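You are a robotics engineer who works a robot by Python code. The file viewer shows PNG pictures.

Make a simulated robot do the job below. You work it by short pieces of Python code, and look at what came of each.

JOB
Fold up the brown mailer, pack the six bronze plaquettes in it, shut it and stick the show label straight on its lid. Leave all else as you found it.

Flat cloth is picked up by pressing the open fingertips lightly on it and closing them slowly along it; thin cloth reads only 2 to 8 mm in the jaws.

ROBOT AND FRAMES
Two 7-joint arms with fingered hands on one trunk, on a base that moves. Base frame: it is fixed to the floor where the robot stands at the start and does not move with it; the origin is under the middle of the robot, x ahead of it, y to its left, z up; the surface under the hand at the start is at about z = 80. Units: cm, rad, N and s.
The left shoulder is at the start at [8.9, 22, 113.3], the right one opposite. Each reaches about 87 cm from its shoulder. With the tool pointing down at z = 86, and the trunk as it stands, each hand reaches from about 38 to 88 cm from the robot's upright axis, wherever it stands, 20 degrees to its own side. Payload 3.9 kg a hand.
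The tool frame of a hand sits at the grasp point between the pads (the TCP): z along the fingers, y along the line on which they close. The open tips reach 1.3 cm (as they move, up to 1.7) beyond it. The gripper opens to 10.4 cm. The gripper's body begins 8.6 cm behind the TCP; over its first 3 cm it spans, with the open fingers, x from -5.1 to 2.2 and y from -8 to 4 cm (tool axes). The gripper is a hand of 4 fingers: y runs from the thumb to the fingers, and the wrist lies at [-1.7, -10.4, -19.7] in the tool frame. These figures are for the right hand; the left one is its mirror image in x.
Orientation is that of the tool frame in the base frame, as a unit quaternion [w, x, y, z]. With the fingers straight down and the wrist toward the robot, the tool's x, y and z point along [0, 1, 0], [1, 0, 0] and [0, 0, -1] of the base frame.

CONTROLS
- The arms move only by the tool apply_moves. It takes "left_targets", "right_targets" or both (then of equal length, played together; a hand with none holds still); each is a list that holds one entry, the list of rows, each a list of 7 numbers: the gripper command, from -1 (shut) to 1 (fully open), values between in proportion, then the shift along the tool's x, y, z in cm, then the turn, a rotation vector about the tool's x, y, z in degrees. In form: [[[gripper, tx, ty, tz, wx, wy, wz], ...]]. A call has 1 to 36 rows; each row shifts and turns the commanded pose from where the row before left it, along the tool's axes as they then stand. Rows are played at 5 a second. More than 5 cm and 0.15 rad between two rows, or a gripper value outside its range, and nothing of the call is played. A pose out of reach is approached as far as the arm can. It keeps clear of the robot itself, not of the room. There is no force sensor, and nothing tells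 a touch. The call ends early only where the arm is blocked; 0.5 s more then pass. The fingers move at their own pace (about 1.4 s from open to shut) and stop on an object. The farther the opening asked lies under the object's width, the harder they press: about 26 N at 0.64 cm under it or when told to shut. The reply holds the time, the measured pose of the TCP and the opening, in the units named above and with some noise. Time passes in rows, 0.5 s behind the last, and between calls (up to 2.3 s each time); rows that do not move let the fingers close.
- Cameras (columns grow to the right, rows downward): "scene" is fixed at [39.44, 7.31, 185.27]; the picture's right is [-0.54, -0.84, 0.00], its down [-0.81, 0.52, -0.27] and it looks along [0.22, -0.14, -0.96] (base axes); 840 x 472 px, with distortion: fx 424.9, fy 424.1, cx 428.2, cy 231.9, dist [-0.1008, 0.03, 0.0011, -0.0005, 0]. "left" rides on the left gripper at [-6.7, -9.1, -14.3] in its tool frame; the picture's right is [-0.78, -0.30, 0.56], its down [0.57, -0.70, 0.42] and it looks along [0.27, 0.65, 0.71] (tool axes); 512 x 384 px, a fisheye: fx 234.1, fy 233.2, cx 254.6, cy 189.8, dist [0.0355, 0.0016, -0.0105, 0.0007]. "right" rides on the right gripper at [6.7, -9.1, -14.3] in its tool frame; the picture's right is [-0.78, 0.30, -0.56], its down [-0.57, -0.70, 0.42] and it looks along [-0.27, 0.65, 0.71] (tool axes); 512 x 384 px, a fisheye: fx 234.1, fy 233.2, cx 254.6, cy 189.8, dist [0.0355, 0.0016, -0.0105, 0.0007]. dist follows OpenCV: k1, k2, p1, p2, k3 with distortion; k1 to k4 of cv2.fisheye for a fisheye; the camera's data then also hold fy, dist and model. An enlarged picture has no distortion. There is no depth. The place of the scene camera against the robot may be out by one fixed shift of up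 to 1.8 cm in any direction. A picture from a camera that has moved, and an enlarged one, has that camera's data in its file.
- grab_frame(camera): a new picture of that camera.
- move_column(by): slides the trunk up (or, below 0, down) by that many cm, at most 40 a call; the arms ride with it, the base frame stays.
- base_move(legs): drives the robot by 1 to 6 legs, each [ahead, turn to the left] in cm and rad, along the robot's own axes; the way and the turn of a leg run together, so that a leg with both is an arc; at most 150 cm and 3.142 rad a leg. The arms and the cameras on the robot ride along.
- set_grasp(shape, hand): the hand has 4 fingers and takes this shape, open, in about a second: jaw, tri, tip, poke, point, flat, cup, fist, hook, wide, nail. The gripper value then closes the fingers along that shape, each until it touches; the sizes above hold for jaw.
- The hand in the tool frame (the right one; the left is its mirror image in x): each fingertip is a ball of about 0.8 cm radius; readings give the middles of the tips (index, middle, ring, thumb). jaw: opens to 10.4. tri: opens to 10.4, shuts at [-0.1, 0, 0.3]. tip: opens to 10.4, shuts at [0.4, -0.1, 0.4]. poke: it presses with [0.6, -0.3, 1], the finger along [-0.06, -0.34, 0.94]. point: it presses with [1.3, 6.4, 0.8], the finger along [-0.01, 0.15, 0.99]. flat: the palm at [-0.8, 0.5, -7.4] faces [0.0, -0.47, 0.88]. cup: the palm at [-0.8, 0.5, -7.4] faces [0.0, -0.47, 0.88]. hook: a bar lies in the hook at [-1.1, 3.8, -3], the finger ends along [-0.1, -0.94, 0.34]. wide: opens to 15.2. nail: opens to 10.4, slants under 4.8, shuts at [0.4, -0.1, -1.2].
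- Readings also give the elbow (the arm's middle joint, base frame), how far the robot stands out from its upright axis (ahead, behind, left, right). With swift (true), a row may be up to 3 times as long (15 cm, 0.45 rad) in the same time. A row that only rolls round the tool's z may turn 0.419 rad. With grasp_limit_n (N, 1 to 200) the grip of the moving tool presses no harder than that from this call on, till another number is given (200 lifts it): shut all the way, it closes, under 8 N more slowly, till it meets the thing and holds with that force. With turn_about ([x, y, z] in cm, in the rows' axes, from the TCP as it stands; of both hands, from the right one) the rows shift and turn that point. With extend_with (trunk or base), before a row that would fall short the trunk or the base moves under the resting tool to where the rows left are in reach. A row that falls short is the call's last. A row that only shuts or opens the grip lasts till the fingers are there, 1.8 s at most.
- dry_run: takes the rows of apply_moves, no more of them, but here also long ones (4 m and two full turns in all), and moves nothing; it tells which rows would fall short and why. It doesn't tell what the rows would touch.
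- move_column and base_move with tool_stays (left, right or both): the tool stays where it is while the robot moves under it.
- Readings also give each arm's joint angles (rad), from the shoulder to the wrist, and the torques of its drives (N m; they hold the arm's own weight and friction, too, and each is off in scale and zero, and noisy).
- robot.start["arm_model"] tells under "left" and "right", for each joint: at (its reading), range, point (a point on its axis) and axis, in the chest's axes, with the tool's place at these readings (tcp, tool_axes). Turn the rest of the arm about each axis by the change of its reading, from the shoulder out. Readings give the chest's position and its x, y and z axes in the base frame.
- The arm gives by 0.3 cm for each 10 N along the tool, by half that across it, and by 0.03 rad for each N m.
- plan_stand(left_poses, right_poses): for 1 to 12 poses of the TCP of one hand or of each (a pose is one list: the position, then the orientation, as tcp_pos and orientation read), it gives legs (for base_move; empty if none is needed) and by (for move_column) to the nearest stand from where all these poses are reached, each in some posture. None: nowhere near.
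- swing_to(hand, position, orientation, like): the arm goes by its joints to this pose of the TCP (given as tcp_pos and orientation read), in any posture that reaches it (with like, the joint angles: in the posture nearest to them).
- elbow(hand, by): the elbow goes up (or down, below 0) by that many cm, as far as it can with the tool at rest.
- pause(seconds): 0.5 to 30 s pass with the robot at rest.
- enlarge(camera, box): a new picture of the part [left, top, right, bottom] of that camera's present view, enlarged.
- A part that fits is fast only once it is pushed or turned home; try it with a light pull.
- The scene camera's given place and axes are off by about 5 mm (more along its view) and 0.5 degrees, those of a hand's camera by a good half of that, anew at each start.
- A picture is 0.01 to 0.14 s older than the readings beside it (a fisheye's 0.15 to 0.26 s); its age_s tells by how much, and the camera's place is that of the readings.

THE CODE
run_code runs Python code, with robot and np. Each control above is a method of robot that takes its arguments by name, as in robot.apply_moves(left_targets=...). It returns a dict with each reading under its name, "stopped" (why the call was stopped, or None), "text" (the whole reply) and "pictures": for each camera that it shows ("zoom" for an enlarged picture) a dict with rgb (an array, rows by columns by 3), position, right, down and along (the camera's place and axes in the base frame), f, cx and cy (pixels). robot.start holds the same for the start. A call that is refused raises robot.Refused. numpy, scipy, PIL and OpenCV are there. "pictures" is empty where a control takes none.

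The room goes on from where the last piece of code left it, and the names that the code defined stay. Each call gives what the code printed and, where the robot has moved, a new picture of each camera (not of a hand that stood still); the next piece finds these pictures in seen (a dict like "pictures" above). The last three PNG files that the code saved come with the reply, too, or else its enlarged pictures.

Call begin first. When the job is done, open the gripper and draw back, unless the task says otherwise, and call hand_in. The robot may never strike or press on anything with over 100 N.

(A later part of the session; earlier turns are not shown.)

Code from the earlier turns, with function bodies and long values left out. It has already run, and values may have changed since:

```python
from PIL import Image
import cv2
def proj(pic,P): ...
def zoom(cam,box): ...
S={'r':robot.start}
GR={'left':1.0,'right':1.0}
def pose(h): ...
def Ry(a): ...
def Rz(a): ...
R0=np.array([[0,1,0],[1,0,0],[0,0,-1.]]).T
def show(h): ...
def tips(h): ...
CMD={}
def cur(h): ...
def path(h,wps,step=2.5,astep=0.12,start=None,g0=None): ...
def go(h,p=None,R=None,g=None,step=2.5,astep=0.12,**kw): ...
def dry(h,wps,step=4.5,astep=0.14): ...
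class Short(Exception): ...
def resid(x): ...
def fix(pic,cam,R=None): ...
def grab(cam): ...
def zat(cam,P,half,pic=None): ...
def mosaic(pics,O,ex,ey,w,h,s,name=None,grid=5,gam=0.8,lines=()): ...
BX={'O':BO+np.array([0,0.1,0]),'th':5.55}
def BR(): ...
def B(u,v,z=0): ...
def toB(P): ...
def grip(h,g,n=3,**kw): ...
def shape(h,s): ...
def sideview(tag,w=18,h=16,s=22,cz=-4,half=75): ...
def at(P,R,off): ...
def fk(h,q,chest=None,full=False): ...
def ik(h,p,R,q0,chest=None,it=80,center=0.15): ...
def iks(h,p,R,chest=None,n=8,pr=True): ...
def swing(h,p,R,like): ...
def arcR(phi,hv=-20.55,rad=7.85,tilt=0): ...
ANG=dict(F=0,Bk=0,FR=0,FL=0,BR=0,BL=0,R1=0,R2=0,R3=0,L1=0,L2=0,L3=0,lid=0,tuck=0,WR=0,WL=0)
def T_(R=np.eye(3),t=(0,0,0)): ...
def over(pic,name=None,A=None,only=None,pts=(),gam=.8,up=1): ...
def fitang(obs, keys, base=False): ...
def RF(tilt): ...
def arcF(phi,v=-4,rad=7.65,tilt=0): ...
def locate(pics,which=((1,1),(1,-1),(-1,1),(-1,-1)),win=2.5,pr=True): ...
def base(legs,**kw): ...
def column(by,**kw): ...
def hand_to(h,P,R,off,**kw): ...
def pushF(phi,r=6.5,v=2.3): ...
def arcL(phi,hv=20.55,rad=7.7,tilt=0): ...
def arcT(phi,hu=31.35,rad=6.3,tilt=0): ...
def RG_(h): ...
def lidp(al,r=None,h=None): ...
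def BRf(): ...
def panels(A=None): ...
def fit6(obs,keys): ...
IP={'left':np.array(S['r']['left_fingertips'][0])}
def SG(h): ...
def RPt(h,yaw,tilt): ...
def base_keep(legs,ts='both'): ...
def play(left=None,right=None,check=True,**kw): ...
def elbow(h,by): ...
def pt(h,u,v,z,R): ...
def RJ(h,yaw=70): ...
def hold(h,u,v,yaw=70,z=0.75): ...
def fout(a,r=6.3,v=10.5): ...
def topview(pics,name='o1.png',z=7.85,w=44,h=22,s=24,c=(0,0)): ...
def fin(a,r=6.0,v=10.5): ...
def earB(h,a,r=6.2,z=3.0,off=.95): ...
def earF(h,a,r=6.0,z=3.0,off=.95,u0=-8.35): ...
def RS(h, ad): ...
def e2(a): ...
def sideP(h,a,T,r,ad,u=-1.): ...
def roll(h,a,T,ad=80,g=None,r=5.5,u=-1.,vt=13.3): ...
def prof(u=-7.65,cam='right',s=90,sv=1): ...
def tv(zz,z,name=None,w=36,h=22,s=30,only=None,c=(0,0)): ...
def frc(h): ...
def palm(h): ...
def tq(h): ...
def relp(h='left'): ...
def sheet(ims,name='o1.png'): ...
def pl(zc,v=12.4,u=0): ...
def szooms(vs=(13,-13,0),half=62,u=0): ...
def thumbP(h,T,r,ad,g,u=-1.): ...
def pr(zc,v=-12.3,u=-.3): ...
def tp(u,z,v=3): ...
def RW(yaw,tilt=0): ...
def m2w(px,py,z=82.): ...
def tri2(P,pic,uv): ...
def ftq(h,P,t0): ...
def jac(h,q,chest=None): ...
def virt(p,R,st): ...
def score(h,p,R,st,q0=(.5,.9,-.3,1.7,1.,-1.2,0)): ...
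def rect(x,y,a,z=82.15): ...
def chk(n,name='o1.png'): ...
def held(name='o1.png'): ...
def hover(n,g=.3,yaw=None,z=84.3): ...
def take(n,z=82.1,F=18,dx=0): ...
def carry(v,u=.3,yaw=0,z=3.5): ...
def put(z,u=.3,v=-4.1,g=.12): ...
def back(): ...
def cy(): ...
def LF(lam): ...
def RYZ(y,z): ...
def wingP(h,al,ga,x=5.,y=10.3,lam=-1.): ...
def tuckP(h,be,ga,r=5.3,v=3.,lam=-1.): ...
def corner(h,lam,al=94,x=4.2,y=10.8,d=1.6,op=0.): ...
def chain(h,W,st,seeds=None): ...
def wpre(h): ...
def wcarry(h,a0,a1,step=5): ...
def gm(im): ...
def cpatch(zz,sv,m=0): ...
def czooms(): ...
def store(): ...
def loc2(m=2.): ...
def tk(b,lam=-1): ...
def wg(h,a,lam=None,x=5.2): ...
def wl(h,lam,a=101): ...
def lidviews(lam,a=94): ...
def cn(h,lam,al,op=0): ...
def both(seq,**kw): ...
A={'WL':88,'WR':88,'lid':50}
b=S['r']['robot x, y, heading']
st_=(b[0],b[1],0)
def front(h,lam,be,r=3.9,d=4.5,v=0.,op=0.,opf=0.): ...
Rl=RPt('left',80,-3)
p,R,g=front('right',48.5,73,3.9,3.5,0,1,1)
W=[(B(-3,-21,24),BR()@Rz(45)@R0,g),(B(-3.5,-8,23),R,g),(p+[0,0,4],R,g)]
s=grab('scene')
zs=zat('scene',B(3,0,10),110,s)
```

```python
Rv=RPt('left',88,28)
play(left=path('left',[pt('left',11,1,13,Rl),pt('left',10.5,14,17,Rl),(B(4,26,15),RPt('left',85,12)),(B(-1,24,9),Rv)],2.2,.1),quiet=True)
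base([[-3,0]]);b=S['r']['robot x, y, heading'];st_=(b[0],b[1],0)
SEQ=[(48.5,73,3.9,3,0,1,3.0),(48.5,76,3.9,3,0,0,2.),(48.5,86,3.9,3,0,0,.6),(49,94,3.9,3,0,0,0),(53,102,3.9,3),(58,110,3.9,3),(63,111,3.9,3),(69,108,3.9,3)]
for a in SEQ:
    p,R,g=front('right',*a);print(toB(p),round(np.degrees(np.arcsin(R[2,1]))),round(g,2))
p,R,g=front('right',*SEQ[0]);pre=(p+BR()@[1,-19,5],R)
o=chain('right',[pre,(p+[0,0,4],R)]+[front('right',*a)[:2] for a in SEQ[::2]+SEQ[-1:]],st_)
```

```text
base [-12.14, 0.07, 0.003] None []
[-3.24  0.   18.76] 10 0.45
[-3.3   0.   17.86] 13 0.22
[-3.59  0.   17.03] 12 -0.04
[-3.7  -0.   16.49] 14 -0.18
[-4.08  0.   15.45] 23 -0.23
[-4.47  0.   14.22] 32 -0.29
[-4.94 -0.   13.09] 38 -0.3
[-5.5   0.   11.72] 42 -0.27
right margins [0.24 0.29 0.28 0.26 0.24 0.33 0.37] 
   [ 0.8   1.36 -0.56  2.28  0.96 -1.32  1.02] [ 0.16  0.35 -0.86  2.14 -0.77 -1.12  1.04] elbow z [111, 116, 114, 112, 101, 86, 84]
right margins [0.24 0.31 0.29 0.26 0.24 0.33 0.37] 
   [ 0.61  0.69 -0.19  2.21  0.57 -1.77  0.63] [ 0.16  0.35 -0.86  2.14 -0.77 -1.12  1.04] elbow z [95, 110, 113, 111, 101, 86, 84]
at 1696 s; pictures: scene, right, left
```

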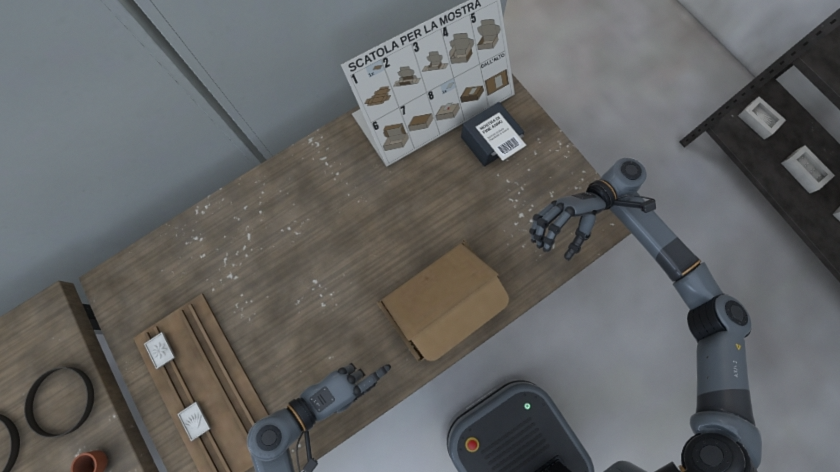

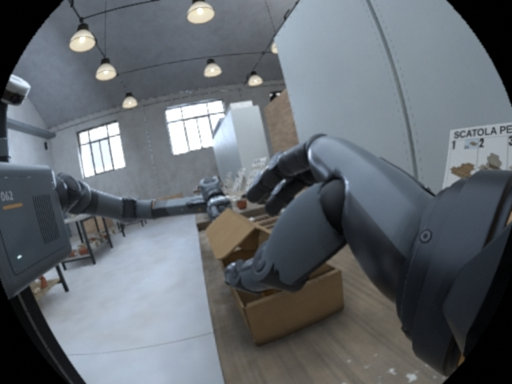

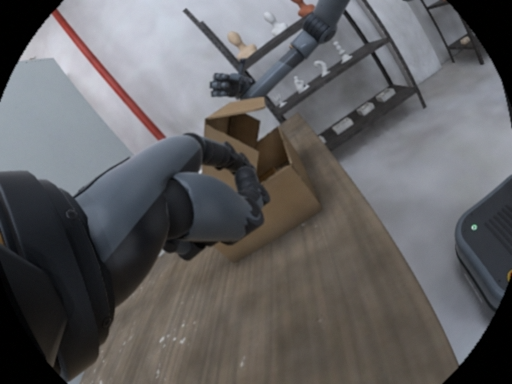

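```python
p0,R0c=cur('right');go('right',[37,-38,108],R0c,quiet=True)
p,R,g=front('right',*SEQ[0])
Pq=np.array([40,-38,108.]);q,e,m=ik('right',Pq,R,[.5,.9,0,2.1,.8,-1.6,.6]);print(q,e,m)
swing('right',Pq,R,q)
W=[(p+BR()@[1,-19,5],R,g),(p+[0,0,4],R,g),(p,R,g)]
dry('right',[w[:2] for w in W]+[front('right',*a)[:2] for a in SEQ[1:]])
play(right=path('right',W,2.2),quiet=True);show('right')
def side(A,name='o1.png',half=55,c=(-6,4,11)):
    z=zat('left',B(*c),half);Image.fromarray(over(z,A=A,only=['tuck','F'],gam=.7,pts=tips('right'))).save(name)
side({})
```

```text
[-0.13  1.52  0.51  2.2   1.35 -1.21  0.55] 3.817151225042547e-14 0.3117370423082213
right t 1701.7 pos [ 40.02 -38.   107.95] x [-0.06  1.    0.  ] y [0.98 0.06 0.17] z [ 0.17  0.01 -0.99] w 5.61 q [-0.108, 1.501, 0.499, 2.204, 1.335, -1.22, 0.553] elb [-3.84, -50.96, 110.82]
right every row is in reach
right fingertips at the last pose, as now bent (base frame): [[43.8, -0.8, 93.9], [43.9, -2.9, 93.9], [43.8, -5.2, 94.2], [38.4, -2.2, 89.0]]
DRY: ['right hand would fall short: row 16, 17, 18, 19, 20 (row 16: joint 1, 2 at its end (1 is at the shoulder); short by 0.8 cm and 0.0 rad; another posture of the arm reaches the last pose; with extend_with the robot looks for a place from which the rows are in reach)', 'right fingertips at the last pose, as now bent (base frame): [[46.7, -0.7, 99.0], [46.8, -2.8, 99.0], [46.9, -5.0, 99.4], [39.6, -2.1, 97.9]]']
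Traceback (most recent call last):
  File "code206", line 7, in <module>
    play(right=path('right',W,2.2),quiet=True);show('right')
    ~~~~^^^^^^^^^^^^^^^^^^^^^^^^^^^^^^^^^^^^^^
  File "code75", line 14, in play
    print('DRY:',t.split('\n')[0:2]);raise Short()
                                     ^^^^^^^^^^^^^
Short
at 1702 s; pictures: scene, right
```

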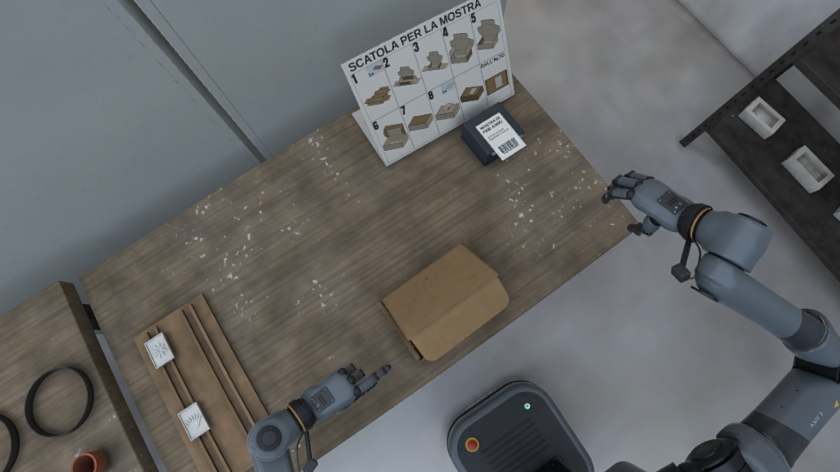

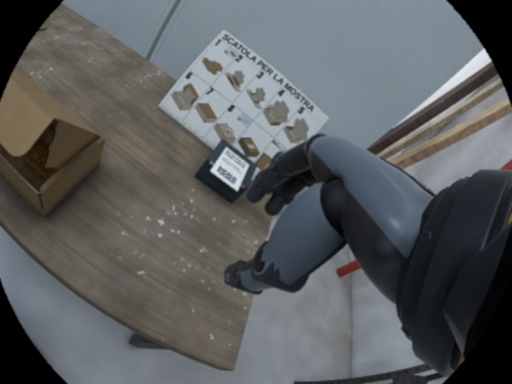

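```python
elbow('right',-12)
go('right',W[0][0],R,g,quiet=True);show('right')
elbow('right',-8)
go('right',W[1][0]+[0,-7,0],R,g,quiet=True);show('right')
play(right=path('right',W[1:],1.5),quiet=True);show('right')
dry('right',[front('right',*a)[:2] for a in SEQ[1:]])
def side(A,name='o1.png',half=55,c=(-6,4,11)):
    z=zat('left',B(*c),half);Image.fromarray(over(z,A=A,only=['tuck','F'],gam=.7,pts=tips('right'))).save(name)
side({})
```

```text
right elbow [4.72, -46.9, 98.59] [ 0.31  1.    0.35  2.21  1.03 -1.69  0.39] None
right t 1705.2 pos [ 45.18 -20.87 103.61] x [-0.06  1.   -0.  ] y [0.98 0.06 0.17] z [ 0.17  0.01 -0.99] w 7.61 q [0.621, 0.913, -0.274, 2.234, 0.717, -1.642, 0.777] elb [12.42, -42.89, 99.82]
right elbow [14.96, -31.04, 91.6] [ 0.61  0.39 -0.09  2.17  0.33 -1.88  0.4 ] None
right t 1708.2 pos [ 43.18  -8.99 102.8 ] x [-0.06  1.    0.  ] y [0.98 0.06 0.17] z [ 0.17  0.01 -0.99] w 7.61 q [0.688, 0.265, -0.401, 2.173, 0.145, -1.943, 0.628] elb [16.42, -26.36, 91.73]
right t 1710.1 pos [43.1  -2.04 98.72] x [-0.06  1.    0.  ] y [0.98 0.06 0.17] z [ 0.17  0.01 -0.99] w 7.61 q [0.702, 0.243, -0.613, 2.084, 0.079, -1.855, 0.801] elb [16.53, -24.91, 91.24]
right every row is in reach
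right fingertips at the last pose, as now bent (base frame): [[44.4, -0.8, 94.4], [44.6, -3.0, 94.4], [44.4, -5.2, 94.7], [37.6, -2.3, 88.3]]
at 1710 s; pictures: scene, right, o1.png
```

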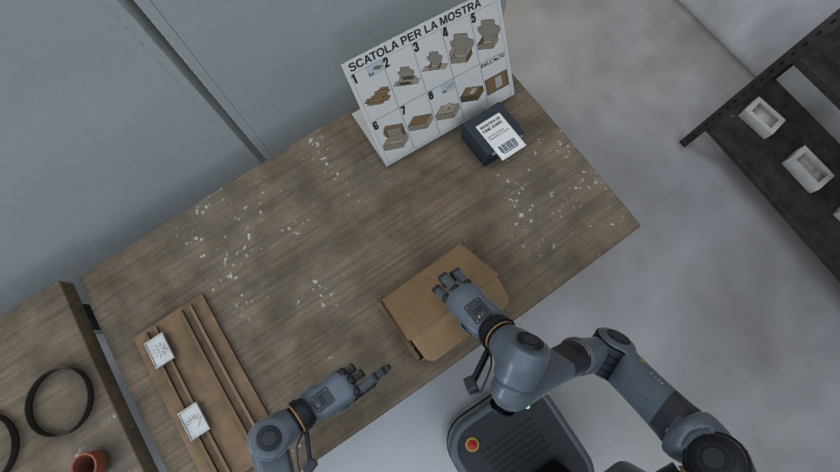

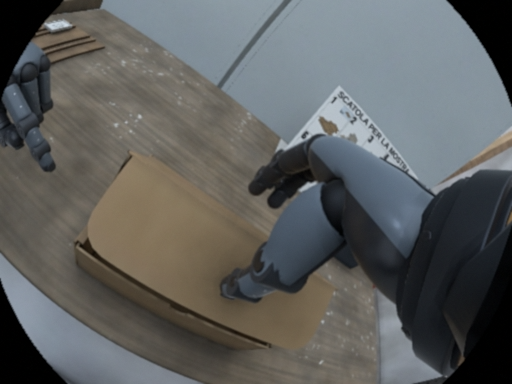

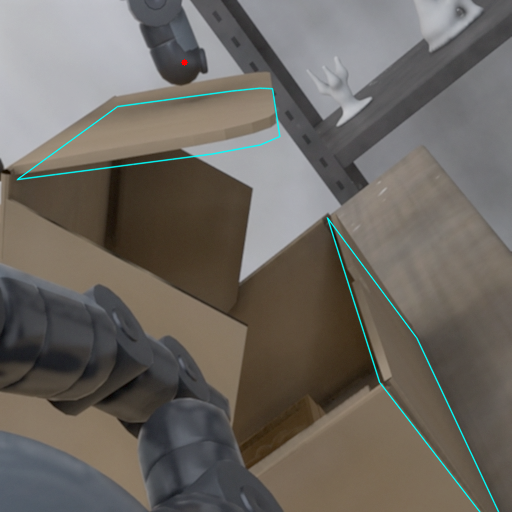

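```python
def fseq(seq,n=4):
    out=[];A=np.array([list(a)+[0]*(7-len(a)) for a in seq],float)
    for i in range(len(A)-1):
        for t in np.linspace(0,1,n+1)[1:]: out.append(front('right',*(A[i]*(1-t)+A[i+1]*t)))
    return out
play(right=path('right',fseq(SEQ[:4]),1),quiet=True,grasp_limit_n=25)
side({'lid':50,'tuck':92},'o1.png');print(toB(tips('right')).round(1).tolist())
play(right=path('right',fseq(SEQ[3:6]),1),quiet=True)
side({'lid':59,'tuck':107},'o2.png');print(toB(tips('right')).round(1).tolist())
z=zat('right',B(-8,5,9),70);Image.fromarray(over(z,A={'lid':59,'tuck':107},only=['F'],gam=.7)).save('o3.png')
```

```text
[[-1.1, 1.0, 16.9], [-1.0, -1.0, 16.9], [-1.5, -3.2, 17.2], [-7.0, 0.1, 15.5]]
[[-2.5, 0.9, 15.3], [-2.4, -1.0, 15.4], [-2.7, -3.0, 15.5], [-7.0, 0.1, 12.6]]
at 1715 s; pictures: scene, right, o1.png, o2.png, o3.png
```

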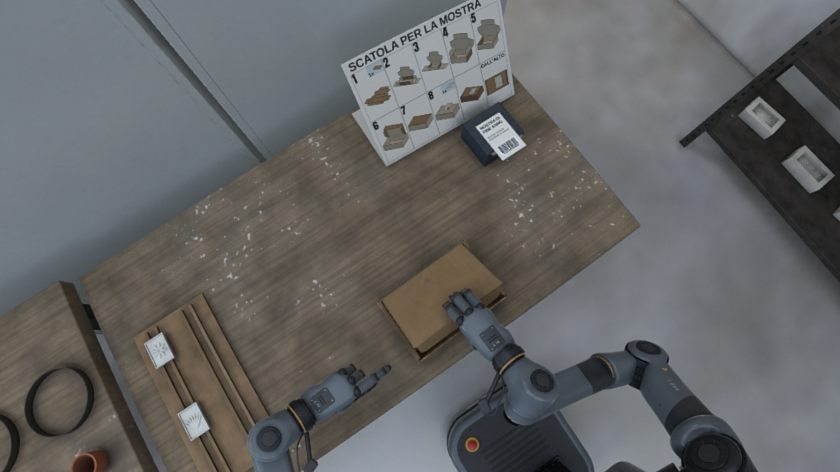

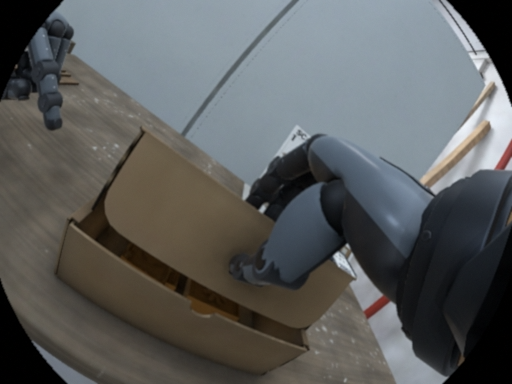

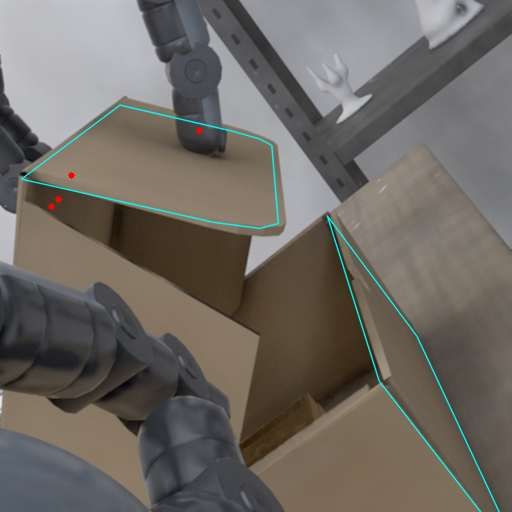

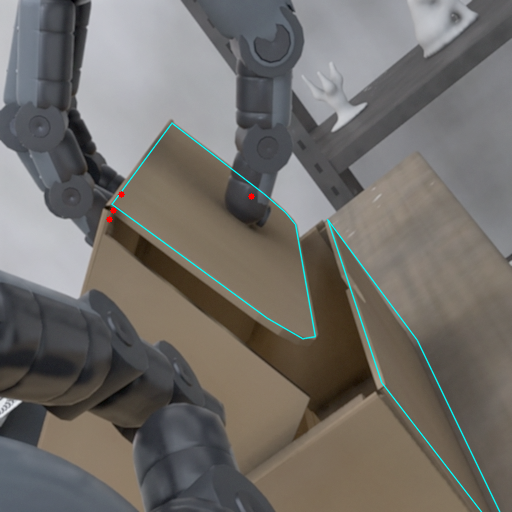

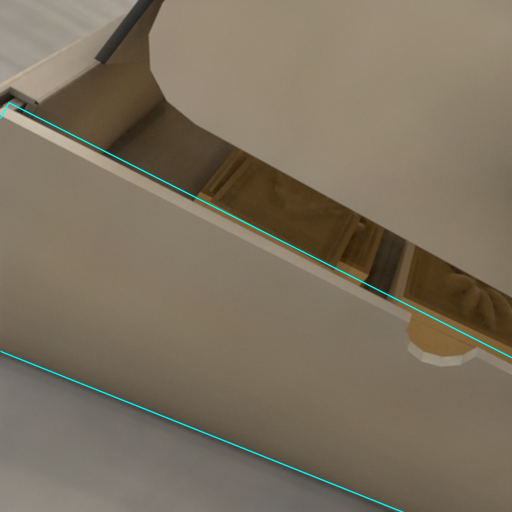

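```python
play(right=path('right',fseq([(58,110,3.9,3),(63,110,3.9,3)]),1),quiet=True)
side({'lid':64,'tuck':107},'o1.png');print(toB(tips('right')).round(1).tolist())
play(right=path('right',fseq([(63,110,3.9,3),(69,107,3.9,3)]),1),quiet=True)
side({'lid':70,'tuck':104},'o2.png');print(toB(tips('right')).round(1).tolist())
z=zat('right',B(-8,5,9),70);Image.fromarray(over(z,only=[],gam=.7)).save('o3.png')
```

```text
[[-3.2, 0.8, 14.4], [-3.1, -1.1, 14.4], [-3.4, -3.1, 14.6], [-7.5, -0.0, 11.1]]
[[-3.6, 0.9, 13.2], [-3.7, -1.1, 13.2], [-4.0, -3.1, 13.3], [-7.8, -0.0, 9.6]]
at 1718 s; pictures: scene, right, o1.png, o2.png, o3.png
```

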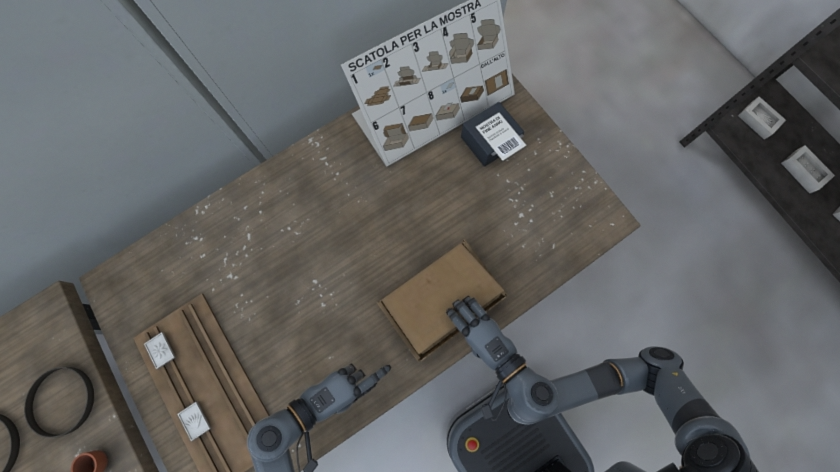

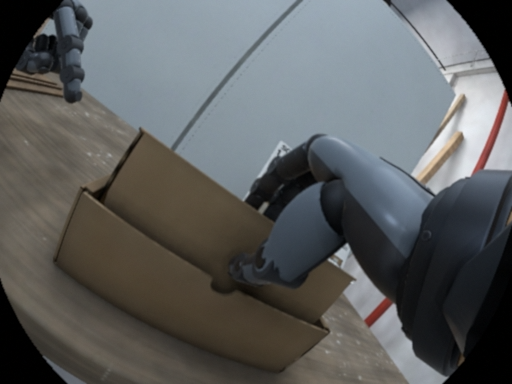

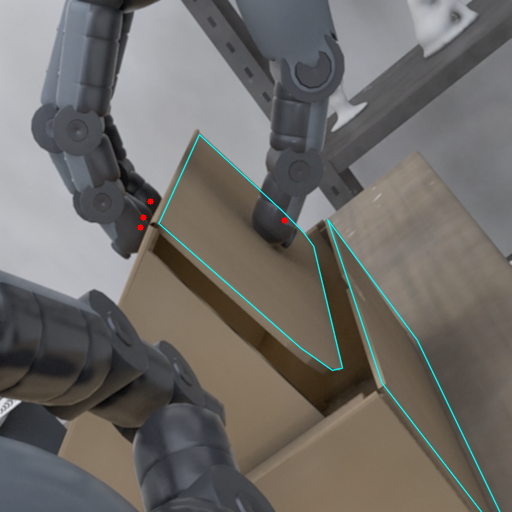

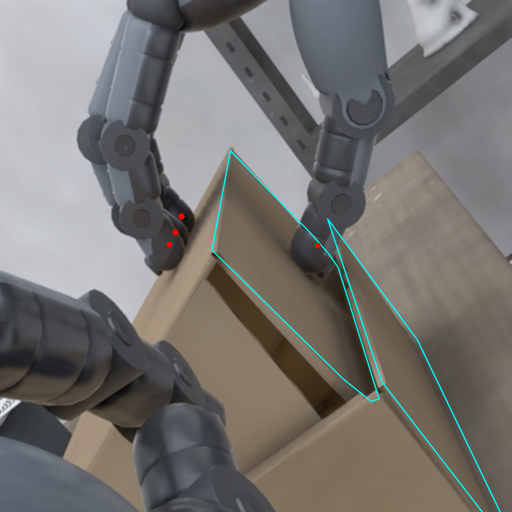

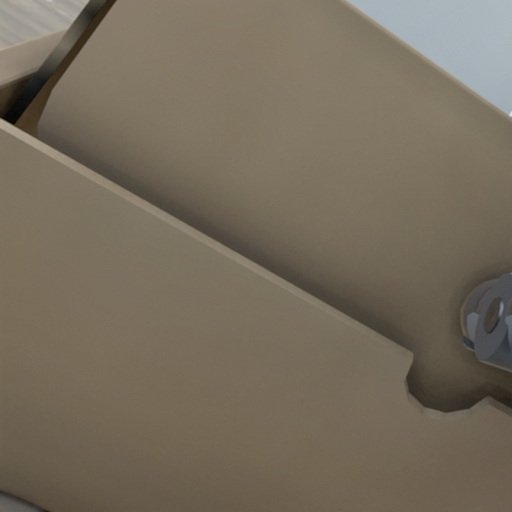

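```python
def lidpress(h,lam,tilt,g,d=3.,v=0.):
    H,ey,en,ev=LF(lam);R=RPt(h,0,tilt)
    return at(H+(15.55-d)*ey-.95*en+v*ev,R,[0,3.4+2.6*g,.42]),R,g
play(right=path('right',[lidpress('right',69.5,38,0)+(4,),lidpress('right',70,26,.3)+(6,)],1),quiet=True)
play(right=path('right',[lidpress('right',l,t,.3) for l,t in zip(np.linspace(72,84,9),np.linspace(25,12,9))],1),quiet=True)
side({'lid':84,'tuck':92},'o1.png',c=(-6,4,8));print(toB(tips('right')).round(1).tolist(),tq('right'))
ta=tq('right')
for l in (87,89,90.5,92):
    play(right=path('right',[lidpress('right',l,10,.3)],.2),quiet=True)
    print(l,toB(tips('right'))[:2].round(2).tolist(),ftq('right',tips('right')[1],ta).round(1))
side({'lid':91,'tuck':90},'o2.png',c=(-6,4,8))
z=zat('right',B(-8,5,8),70);Image.fromarray(over(z,only=[],gam=.7)).save('o3.png')
```

```text
[[-4.4, 1.1, 10.3], [-4.4, -1.0, 10.4], [-4.5, -3.3, 10.8], [-12.6, -0.0, 8.7]] [10.63 -1.77  4.59  4.64 -0.68  0.16  0.02]
87 [[-4.45, 1.11, 9.47], [-4.44, -1.05, 9.56]] [ 0.8 -0.2  0. ]
89 [[-4.53, 1.16, 9.11], [-4.52, -1.0, 9.2]] [ 1.8  1.  -0.4]
90.5 [[-4.6, 0.99, 8.72], [-4.64, -1.27, 8.91]] [0.9 1.  0.2]
92 [[-4.67, 1.12, 8.54], [-4.59, -1.1, 8.63]] [2.5 1.8 1.4]
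at 1726 s; pictures: scene, right, o1.png, o2.png, o3.png
```

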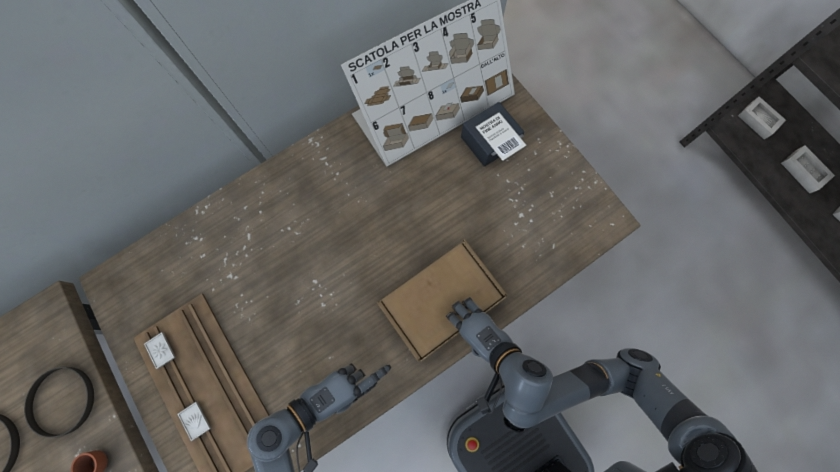

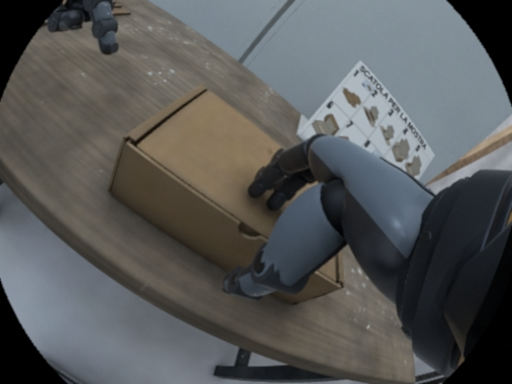

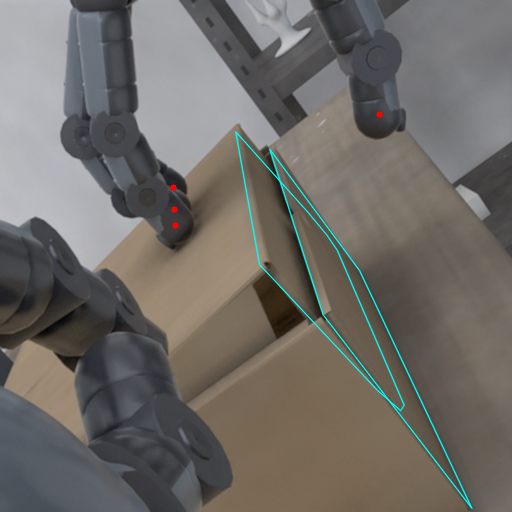

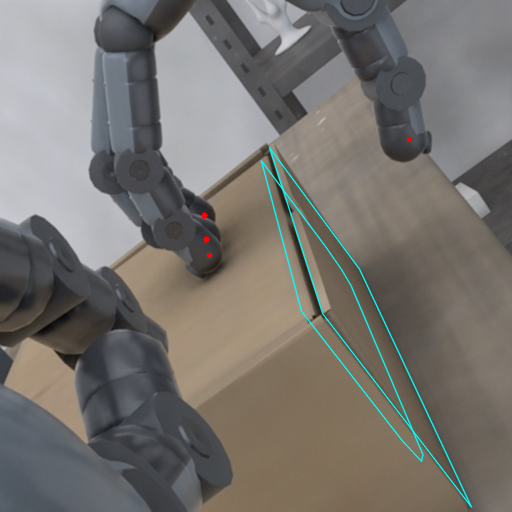

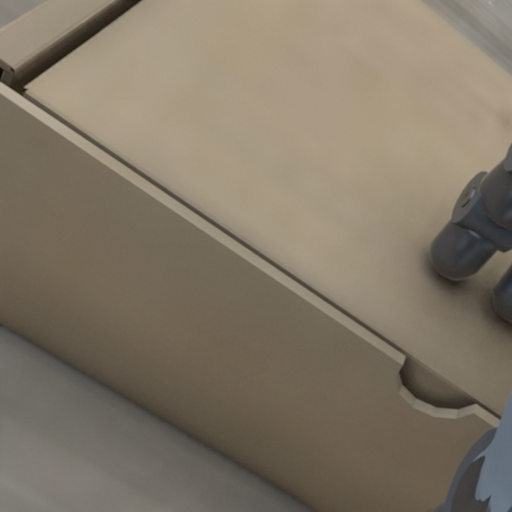

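```python
play(right=path('right',[lidpress('right',93.3,10,.3)],.15),quiet=True)
print(toB(tips('right'))[:2].round(2).tolist(),ftq('right',tips('right')[1],ta).round(1))
robot.pause(seconds=1)
play(right=path('right',[lidpress('right',l,10,.3) for l in (91,89,87,84,80,74)],.5),quiet=True)
robot.pause(seconds=3)
side({'lid':91,'tuck':90},'o2.png',c=(-6,4,8))
z=zat('right',B(-8,5,8),70);Image.fromarray(over(z,only=[],gam=.7)).save('o3.png')
z=zat('left',B(0,11,8),70);Image.fromarray(over(z,only=[],gam=.7)).save('o1.png')
```

```text
[[-4.72, 1.11, 8.55], [-4.65, -1.11, 8.64]] [3.2 1.7 5.3]
at 1733 s; pictures: scene, right, o2.png, o3.png, o1.png
```

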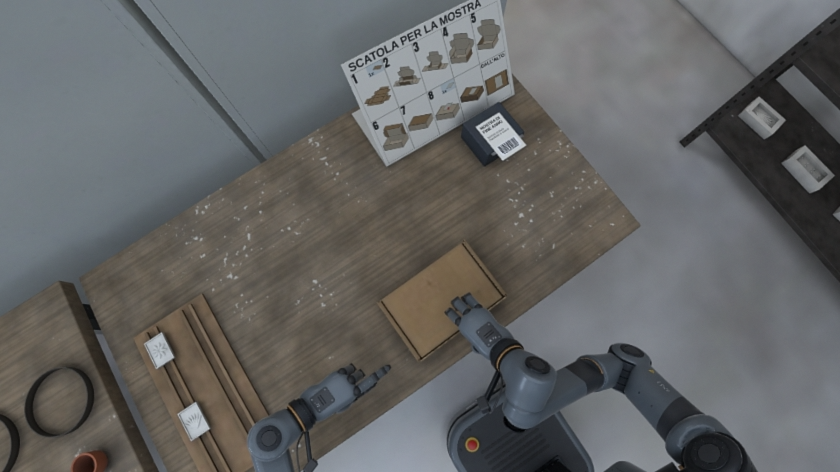

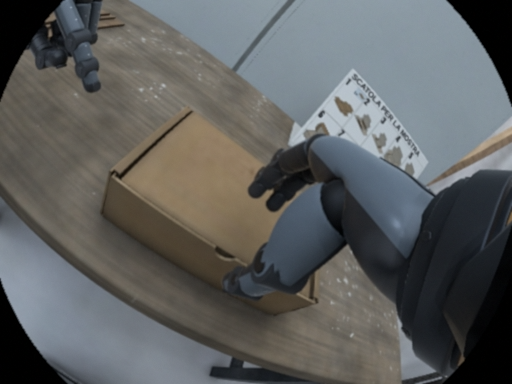

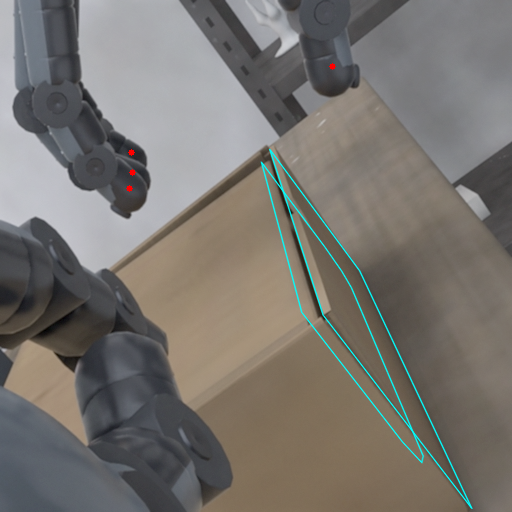

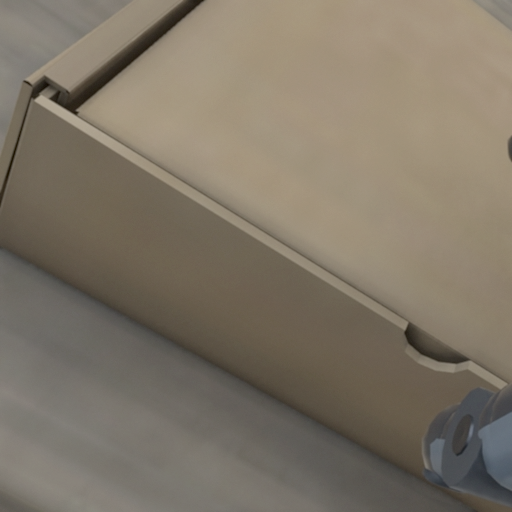

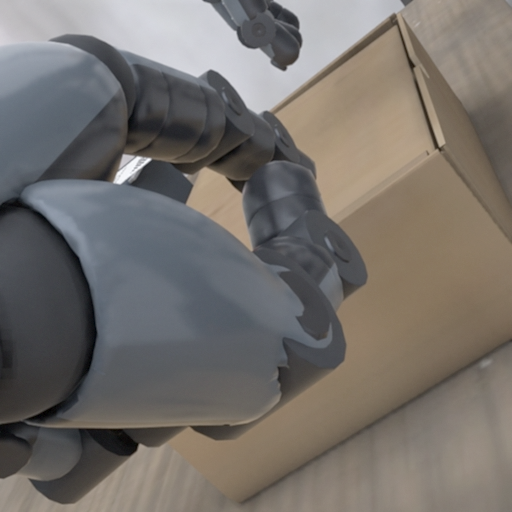

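```python
play(right=path('right',[(B(-5,-10,16),RPt('right',0,12)),([52,-32,97],RW(0,20))],2.5),quiet=True);show('right')
z=zoom('scene',[430,55,520,115]);Image.fromarray(over(fix(z,'scene'),only=[])).save('o1.png')
zr=zat('right',np.array([74,-36,87.]),60);Image.fromarray(over(zr,only=[])).save('o2.png')
zz=szooms();tv(zz,8.05,'o3.png',only=['L2','R2'],w=32,h=22,s=34);
```

```text
right t 1736.6 pos [ 51.93 -32.29  96.97] x [-0.01  1.   -0.  ] y [0.94 0.01 0.34] z [ 0.34  0.   -0.94] w 6.67 q [0.356, 0.611, -0.003, 2.009, 0.419, -1.311, 0.346] elb [7.97, -38.09, 90.43]
at 1737 s; pictures: scene, right, o1.png, o2.png, o3.png
```

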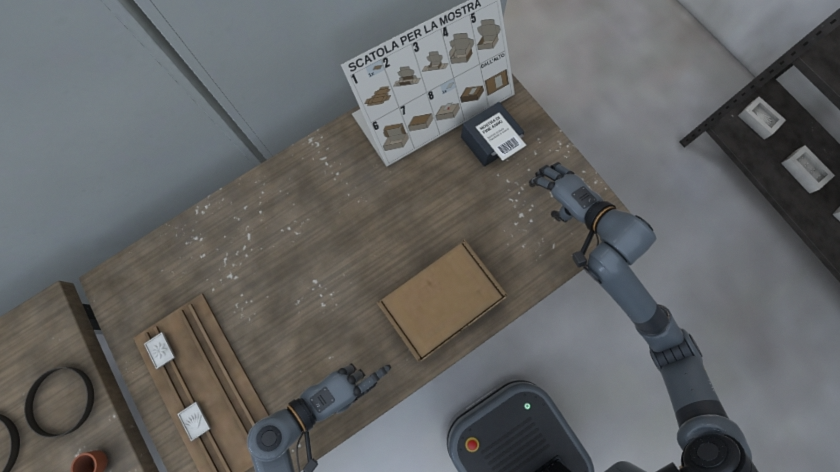

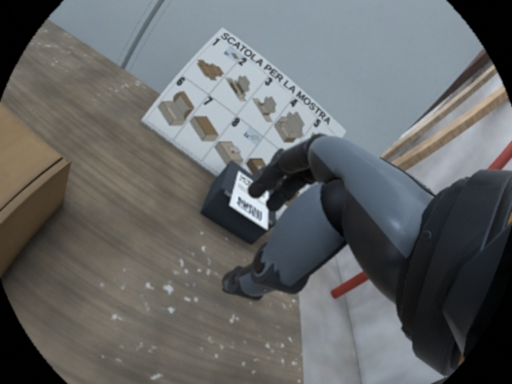

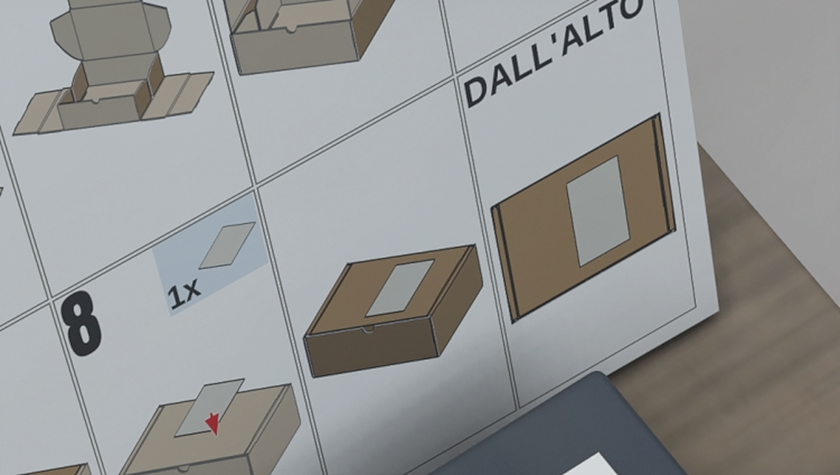

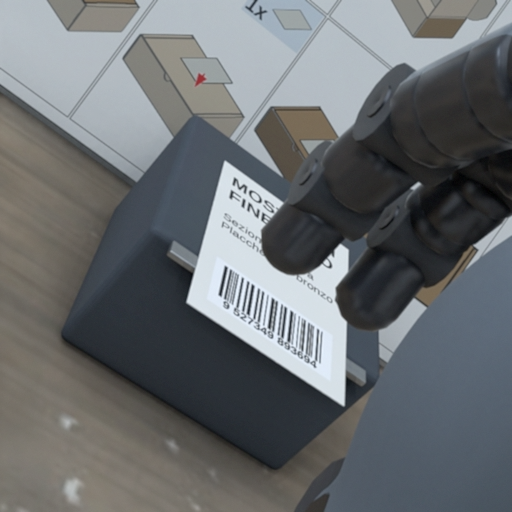

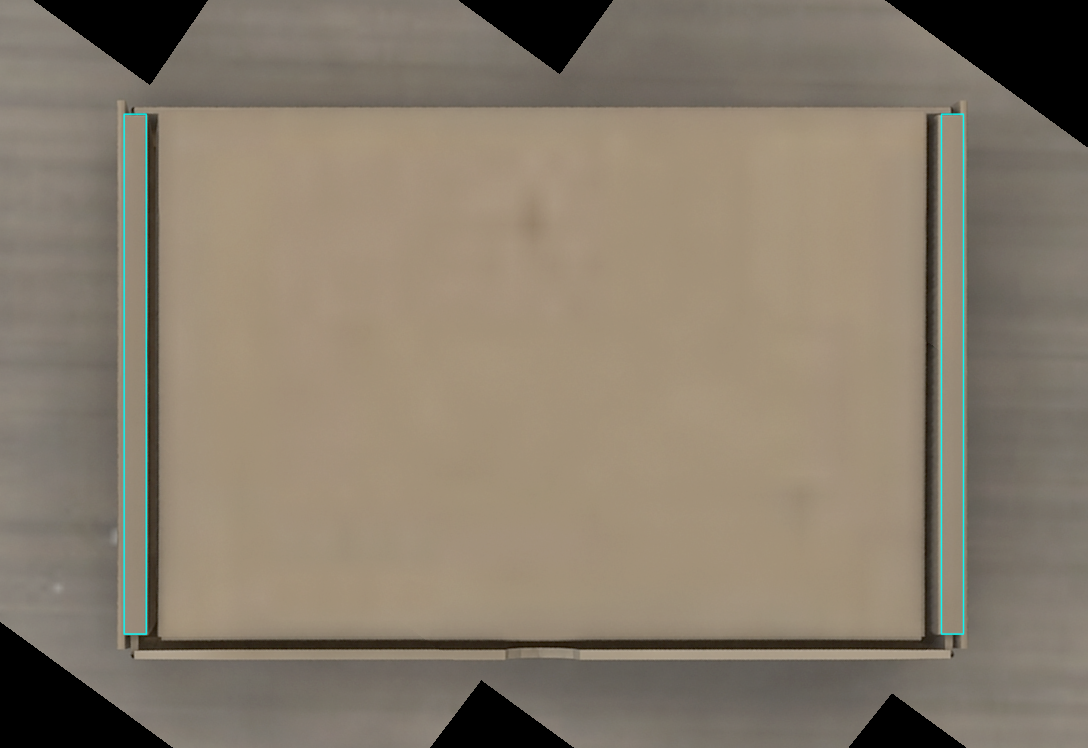

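```python
Hm=cv2.getPerspectiveTransform(np.float32([(491,207),(660,114),(676,231),(513,323)]),np.float32([(8.1,12.5),(8.1,-12.5),(-8.1,-12.5),(-8.1,12.5)]))
print(cv2.perspectiveTransform(np.float32([[(567,184),(618,156),(630,239),(581,268)]]),Hm))
s=grab('scene');zs=zat('scene',np.array([73,-36.8,87.7]),38,s)
im=mosaic([zs,zat('scene',np.array([70,-33,87.7]),38,s),zat('scene',np.array([76,-40,87.7]),38,s)],np.array([73,-36.8,87.7]),np.array([0,-1.,0]),np.array([1.,0,0]),15,18,50,grid=0,gam=.8);Image.fromarray(im).save('o1.png')
go('right',[58,-36,91],RW(0,45),quiet=True)
zr=zat('right',np.array([70,-36,87.]),65);Image.fromarray(over(zr,only=[])).save('o2.png');show('right')
```

```text
[[[ 5.77  1.8 ]
  [ 5.75 -5.81]
  [-5.73 -5.74]
  [-5.92  1.79]]]
right t 1737.9 pos [ 58.01 -36.09  90.95] x [0. 1. 0.] y [0.71 0.   0.71] z [ 0.71  0.   -0.71] w 6.67 q [0.194, 0.442, 0.024, 1.758, 0.225, -0.513, 0.227] elb [3.6, -34.32, 86.71]
at 1738 s; pictures: scene, right, o1.png, o2.png
```

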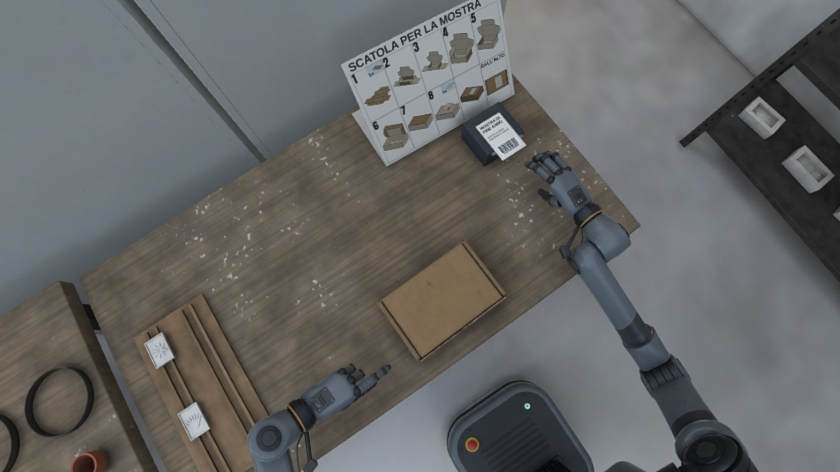

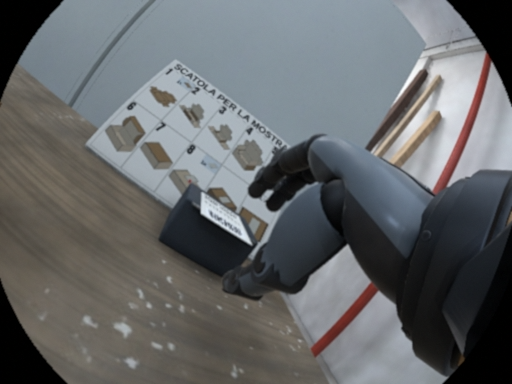

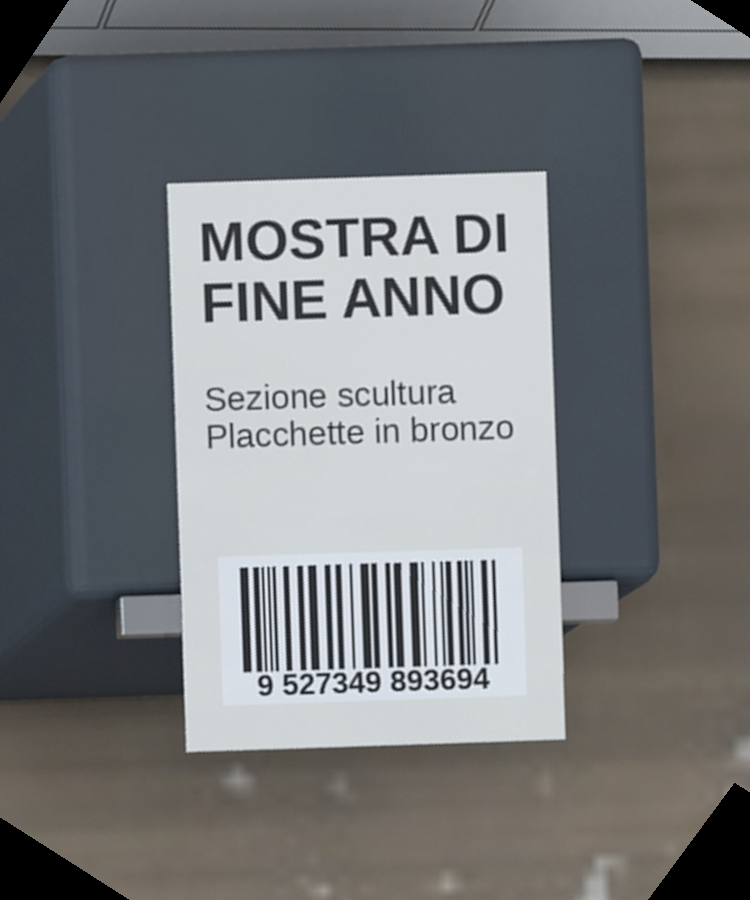

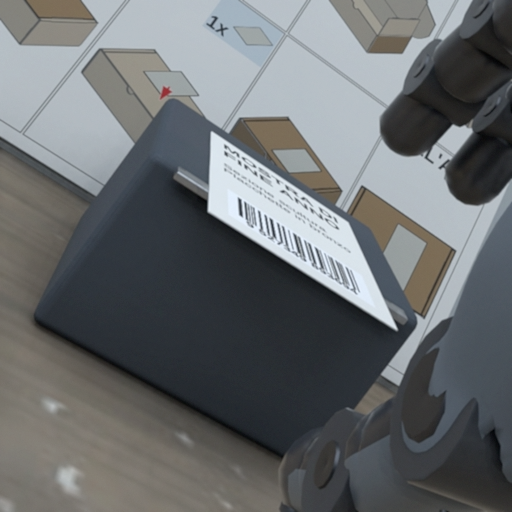

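```python
zt=[zs]
for m,uv in (((186,752),(208,209)),((566,739),(397,330)),((167,183),(211,131))):
    print(tri2(np.array([73+(450-m[1])/50,-36.8-(m[0]-375)/50,87.7]),zr,uv))
LC=np.array([72.78,-36.63,87.7]);LA=1.95
def lp(d,th,dz=0.):
    R=RW(LA,th);return at(LC+Rz(LA)@[-5.7+d,0,dz],R,[0,0,.35]),R
elbow('right',6)
dry('right',[lp(-5,58),lp(1.35,58),lp(1.,70,3),lp(-3,80,8)])
go('right',*lp(-5,58),g=-.45,quiet=True)
go('right',*lp(-1.5,58),step=1,quiet=True);show('right');print(tips('right').round(2).tolist())
def labrect(C,a,sl=0): return C+np.array([[5.7,3.8,0],[5.7,-3.8,0],[-5.7,-3.8,0],[-5.7,3.8,0]])@(Rz(a)@Ry(sl)).T
def labchk(name='o1.png'):
    z=zat('right',pose('right')[0]+pose('right')[1][:,2]*2,65);im=over(z,only=[],pts=tips('right'))
    cv2.polylines(im,[proj(z,labrect(LC,LA)).astype(np.int32)],True,(0,255,255),1,cv2.LINE_AA);Image.fromarray(im).save(name)
labchk()
```

```text
(array([ 66.96, -33.03,  87.68]), np.float64(0.05))
(array([ 67.24, -40.65,  87.64]), np.float64(0.02))
(array([ 78.36, -32.66,  87.65]), np.float64(0.0))
right elbow [2.72, -42.46, 92.2] [ 0.18  0.81 -0.25  1.69 -0.14 -0.37  0.98] None
right every row is in reach
right fingertips at the last pose, as now bent (base frame): [[64.7, -35.8, 99.7], [64.8, -38.0, 99.7], [64.5, -40.2, 99.8], [63.2, -37.0, 91.5]]
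right t 1741.5 pos [ 65.23 -36.95  87.84] x [-0.04  1.    0.  ] y [0.53 0.02 0.85] z [ 0.85  0.03 -0.53] w 3.03 q [0.384, 0.391, 0.005, 1.175, -0.367, 0.115, 0.754] elb [9.2, -32.27, 88.03]
[[66.63, -36.02, 89.42], [66.8, -38.02, 89.45], [66.66, -39.95, 89.72], [64.23, -37.05, 85.74]]
at 1742 s; pictures: scene, right, o1.png
```

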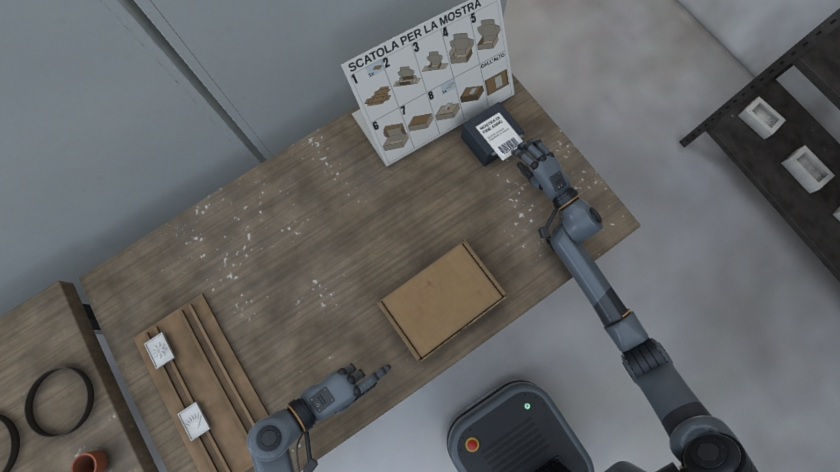

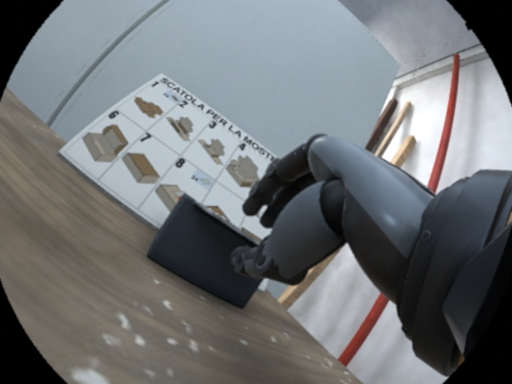

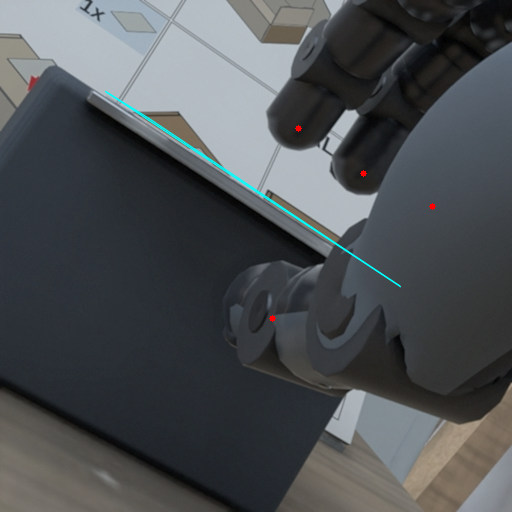

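```python
print(LC,LA,BX)
show() if False else None
print(CMD, GR)
```

```text
[ 72.78 -36.63  87.7 ] 1.95 {'O': array([46.46, -1.71, 80.  ]), 'th': np.float64(3.506439494868723), 'rx': 0, 'ry': 0, 'dz': 0}
{'right': (array([ 65.29, -36.89,  87.89]), array([[-0.03,  0.53,  0.85],
       [ 1.  ,  0.02,  0.03],
       [ 0.  ,  0.85, -0.53]]))} {'left': 1.0, 'right': -0.45}
at 1742 s; pictures: none, as the robot has not moved
```

```python
labchk('o1.png')
z=zat('scene',LC+[-4,0,0],40);im=over(z,only=[],pts=tips('right'));cv2.polylines(im,[proj(z,labrect(LC,LA)).astype(np.int32)],True,(0,255,255),1,cv2.LINE_AA);Image.fromarray(im).save('o2.png')
Image.fromarray(grab('scene')['rgb']).save('o3.png')
print(tips('right'),pose('right'))
```

```text
[[ 66.63 -36.02  89.42]
 [ 66.8  -38.02  89.45]
 [ 66.66 -39.95  89.72]
 [ 64.23 -37.05  85.74]] (array([ 65.23, -36.95,  87.84]), array([[-0.04,  0.53,  0.85],
       [ 1.  ,  0.02,  0.03],
       [ 0.  ,  0.85, -0.53]]))
at 1742 s; pictures: o1.png, o2.png, o3.png
```

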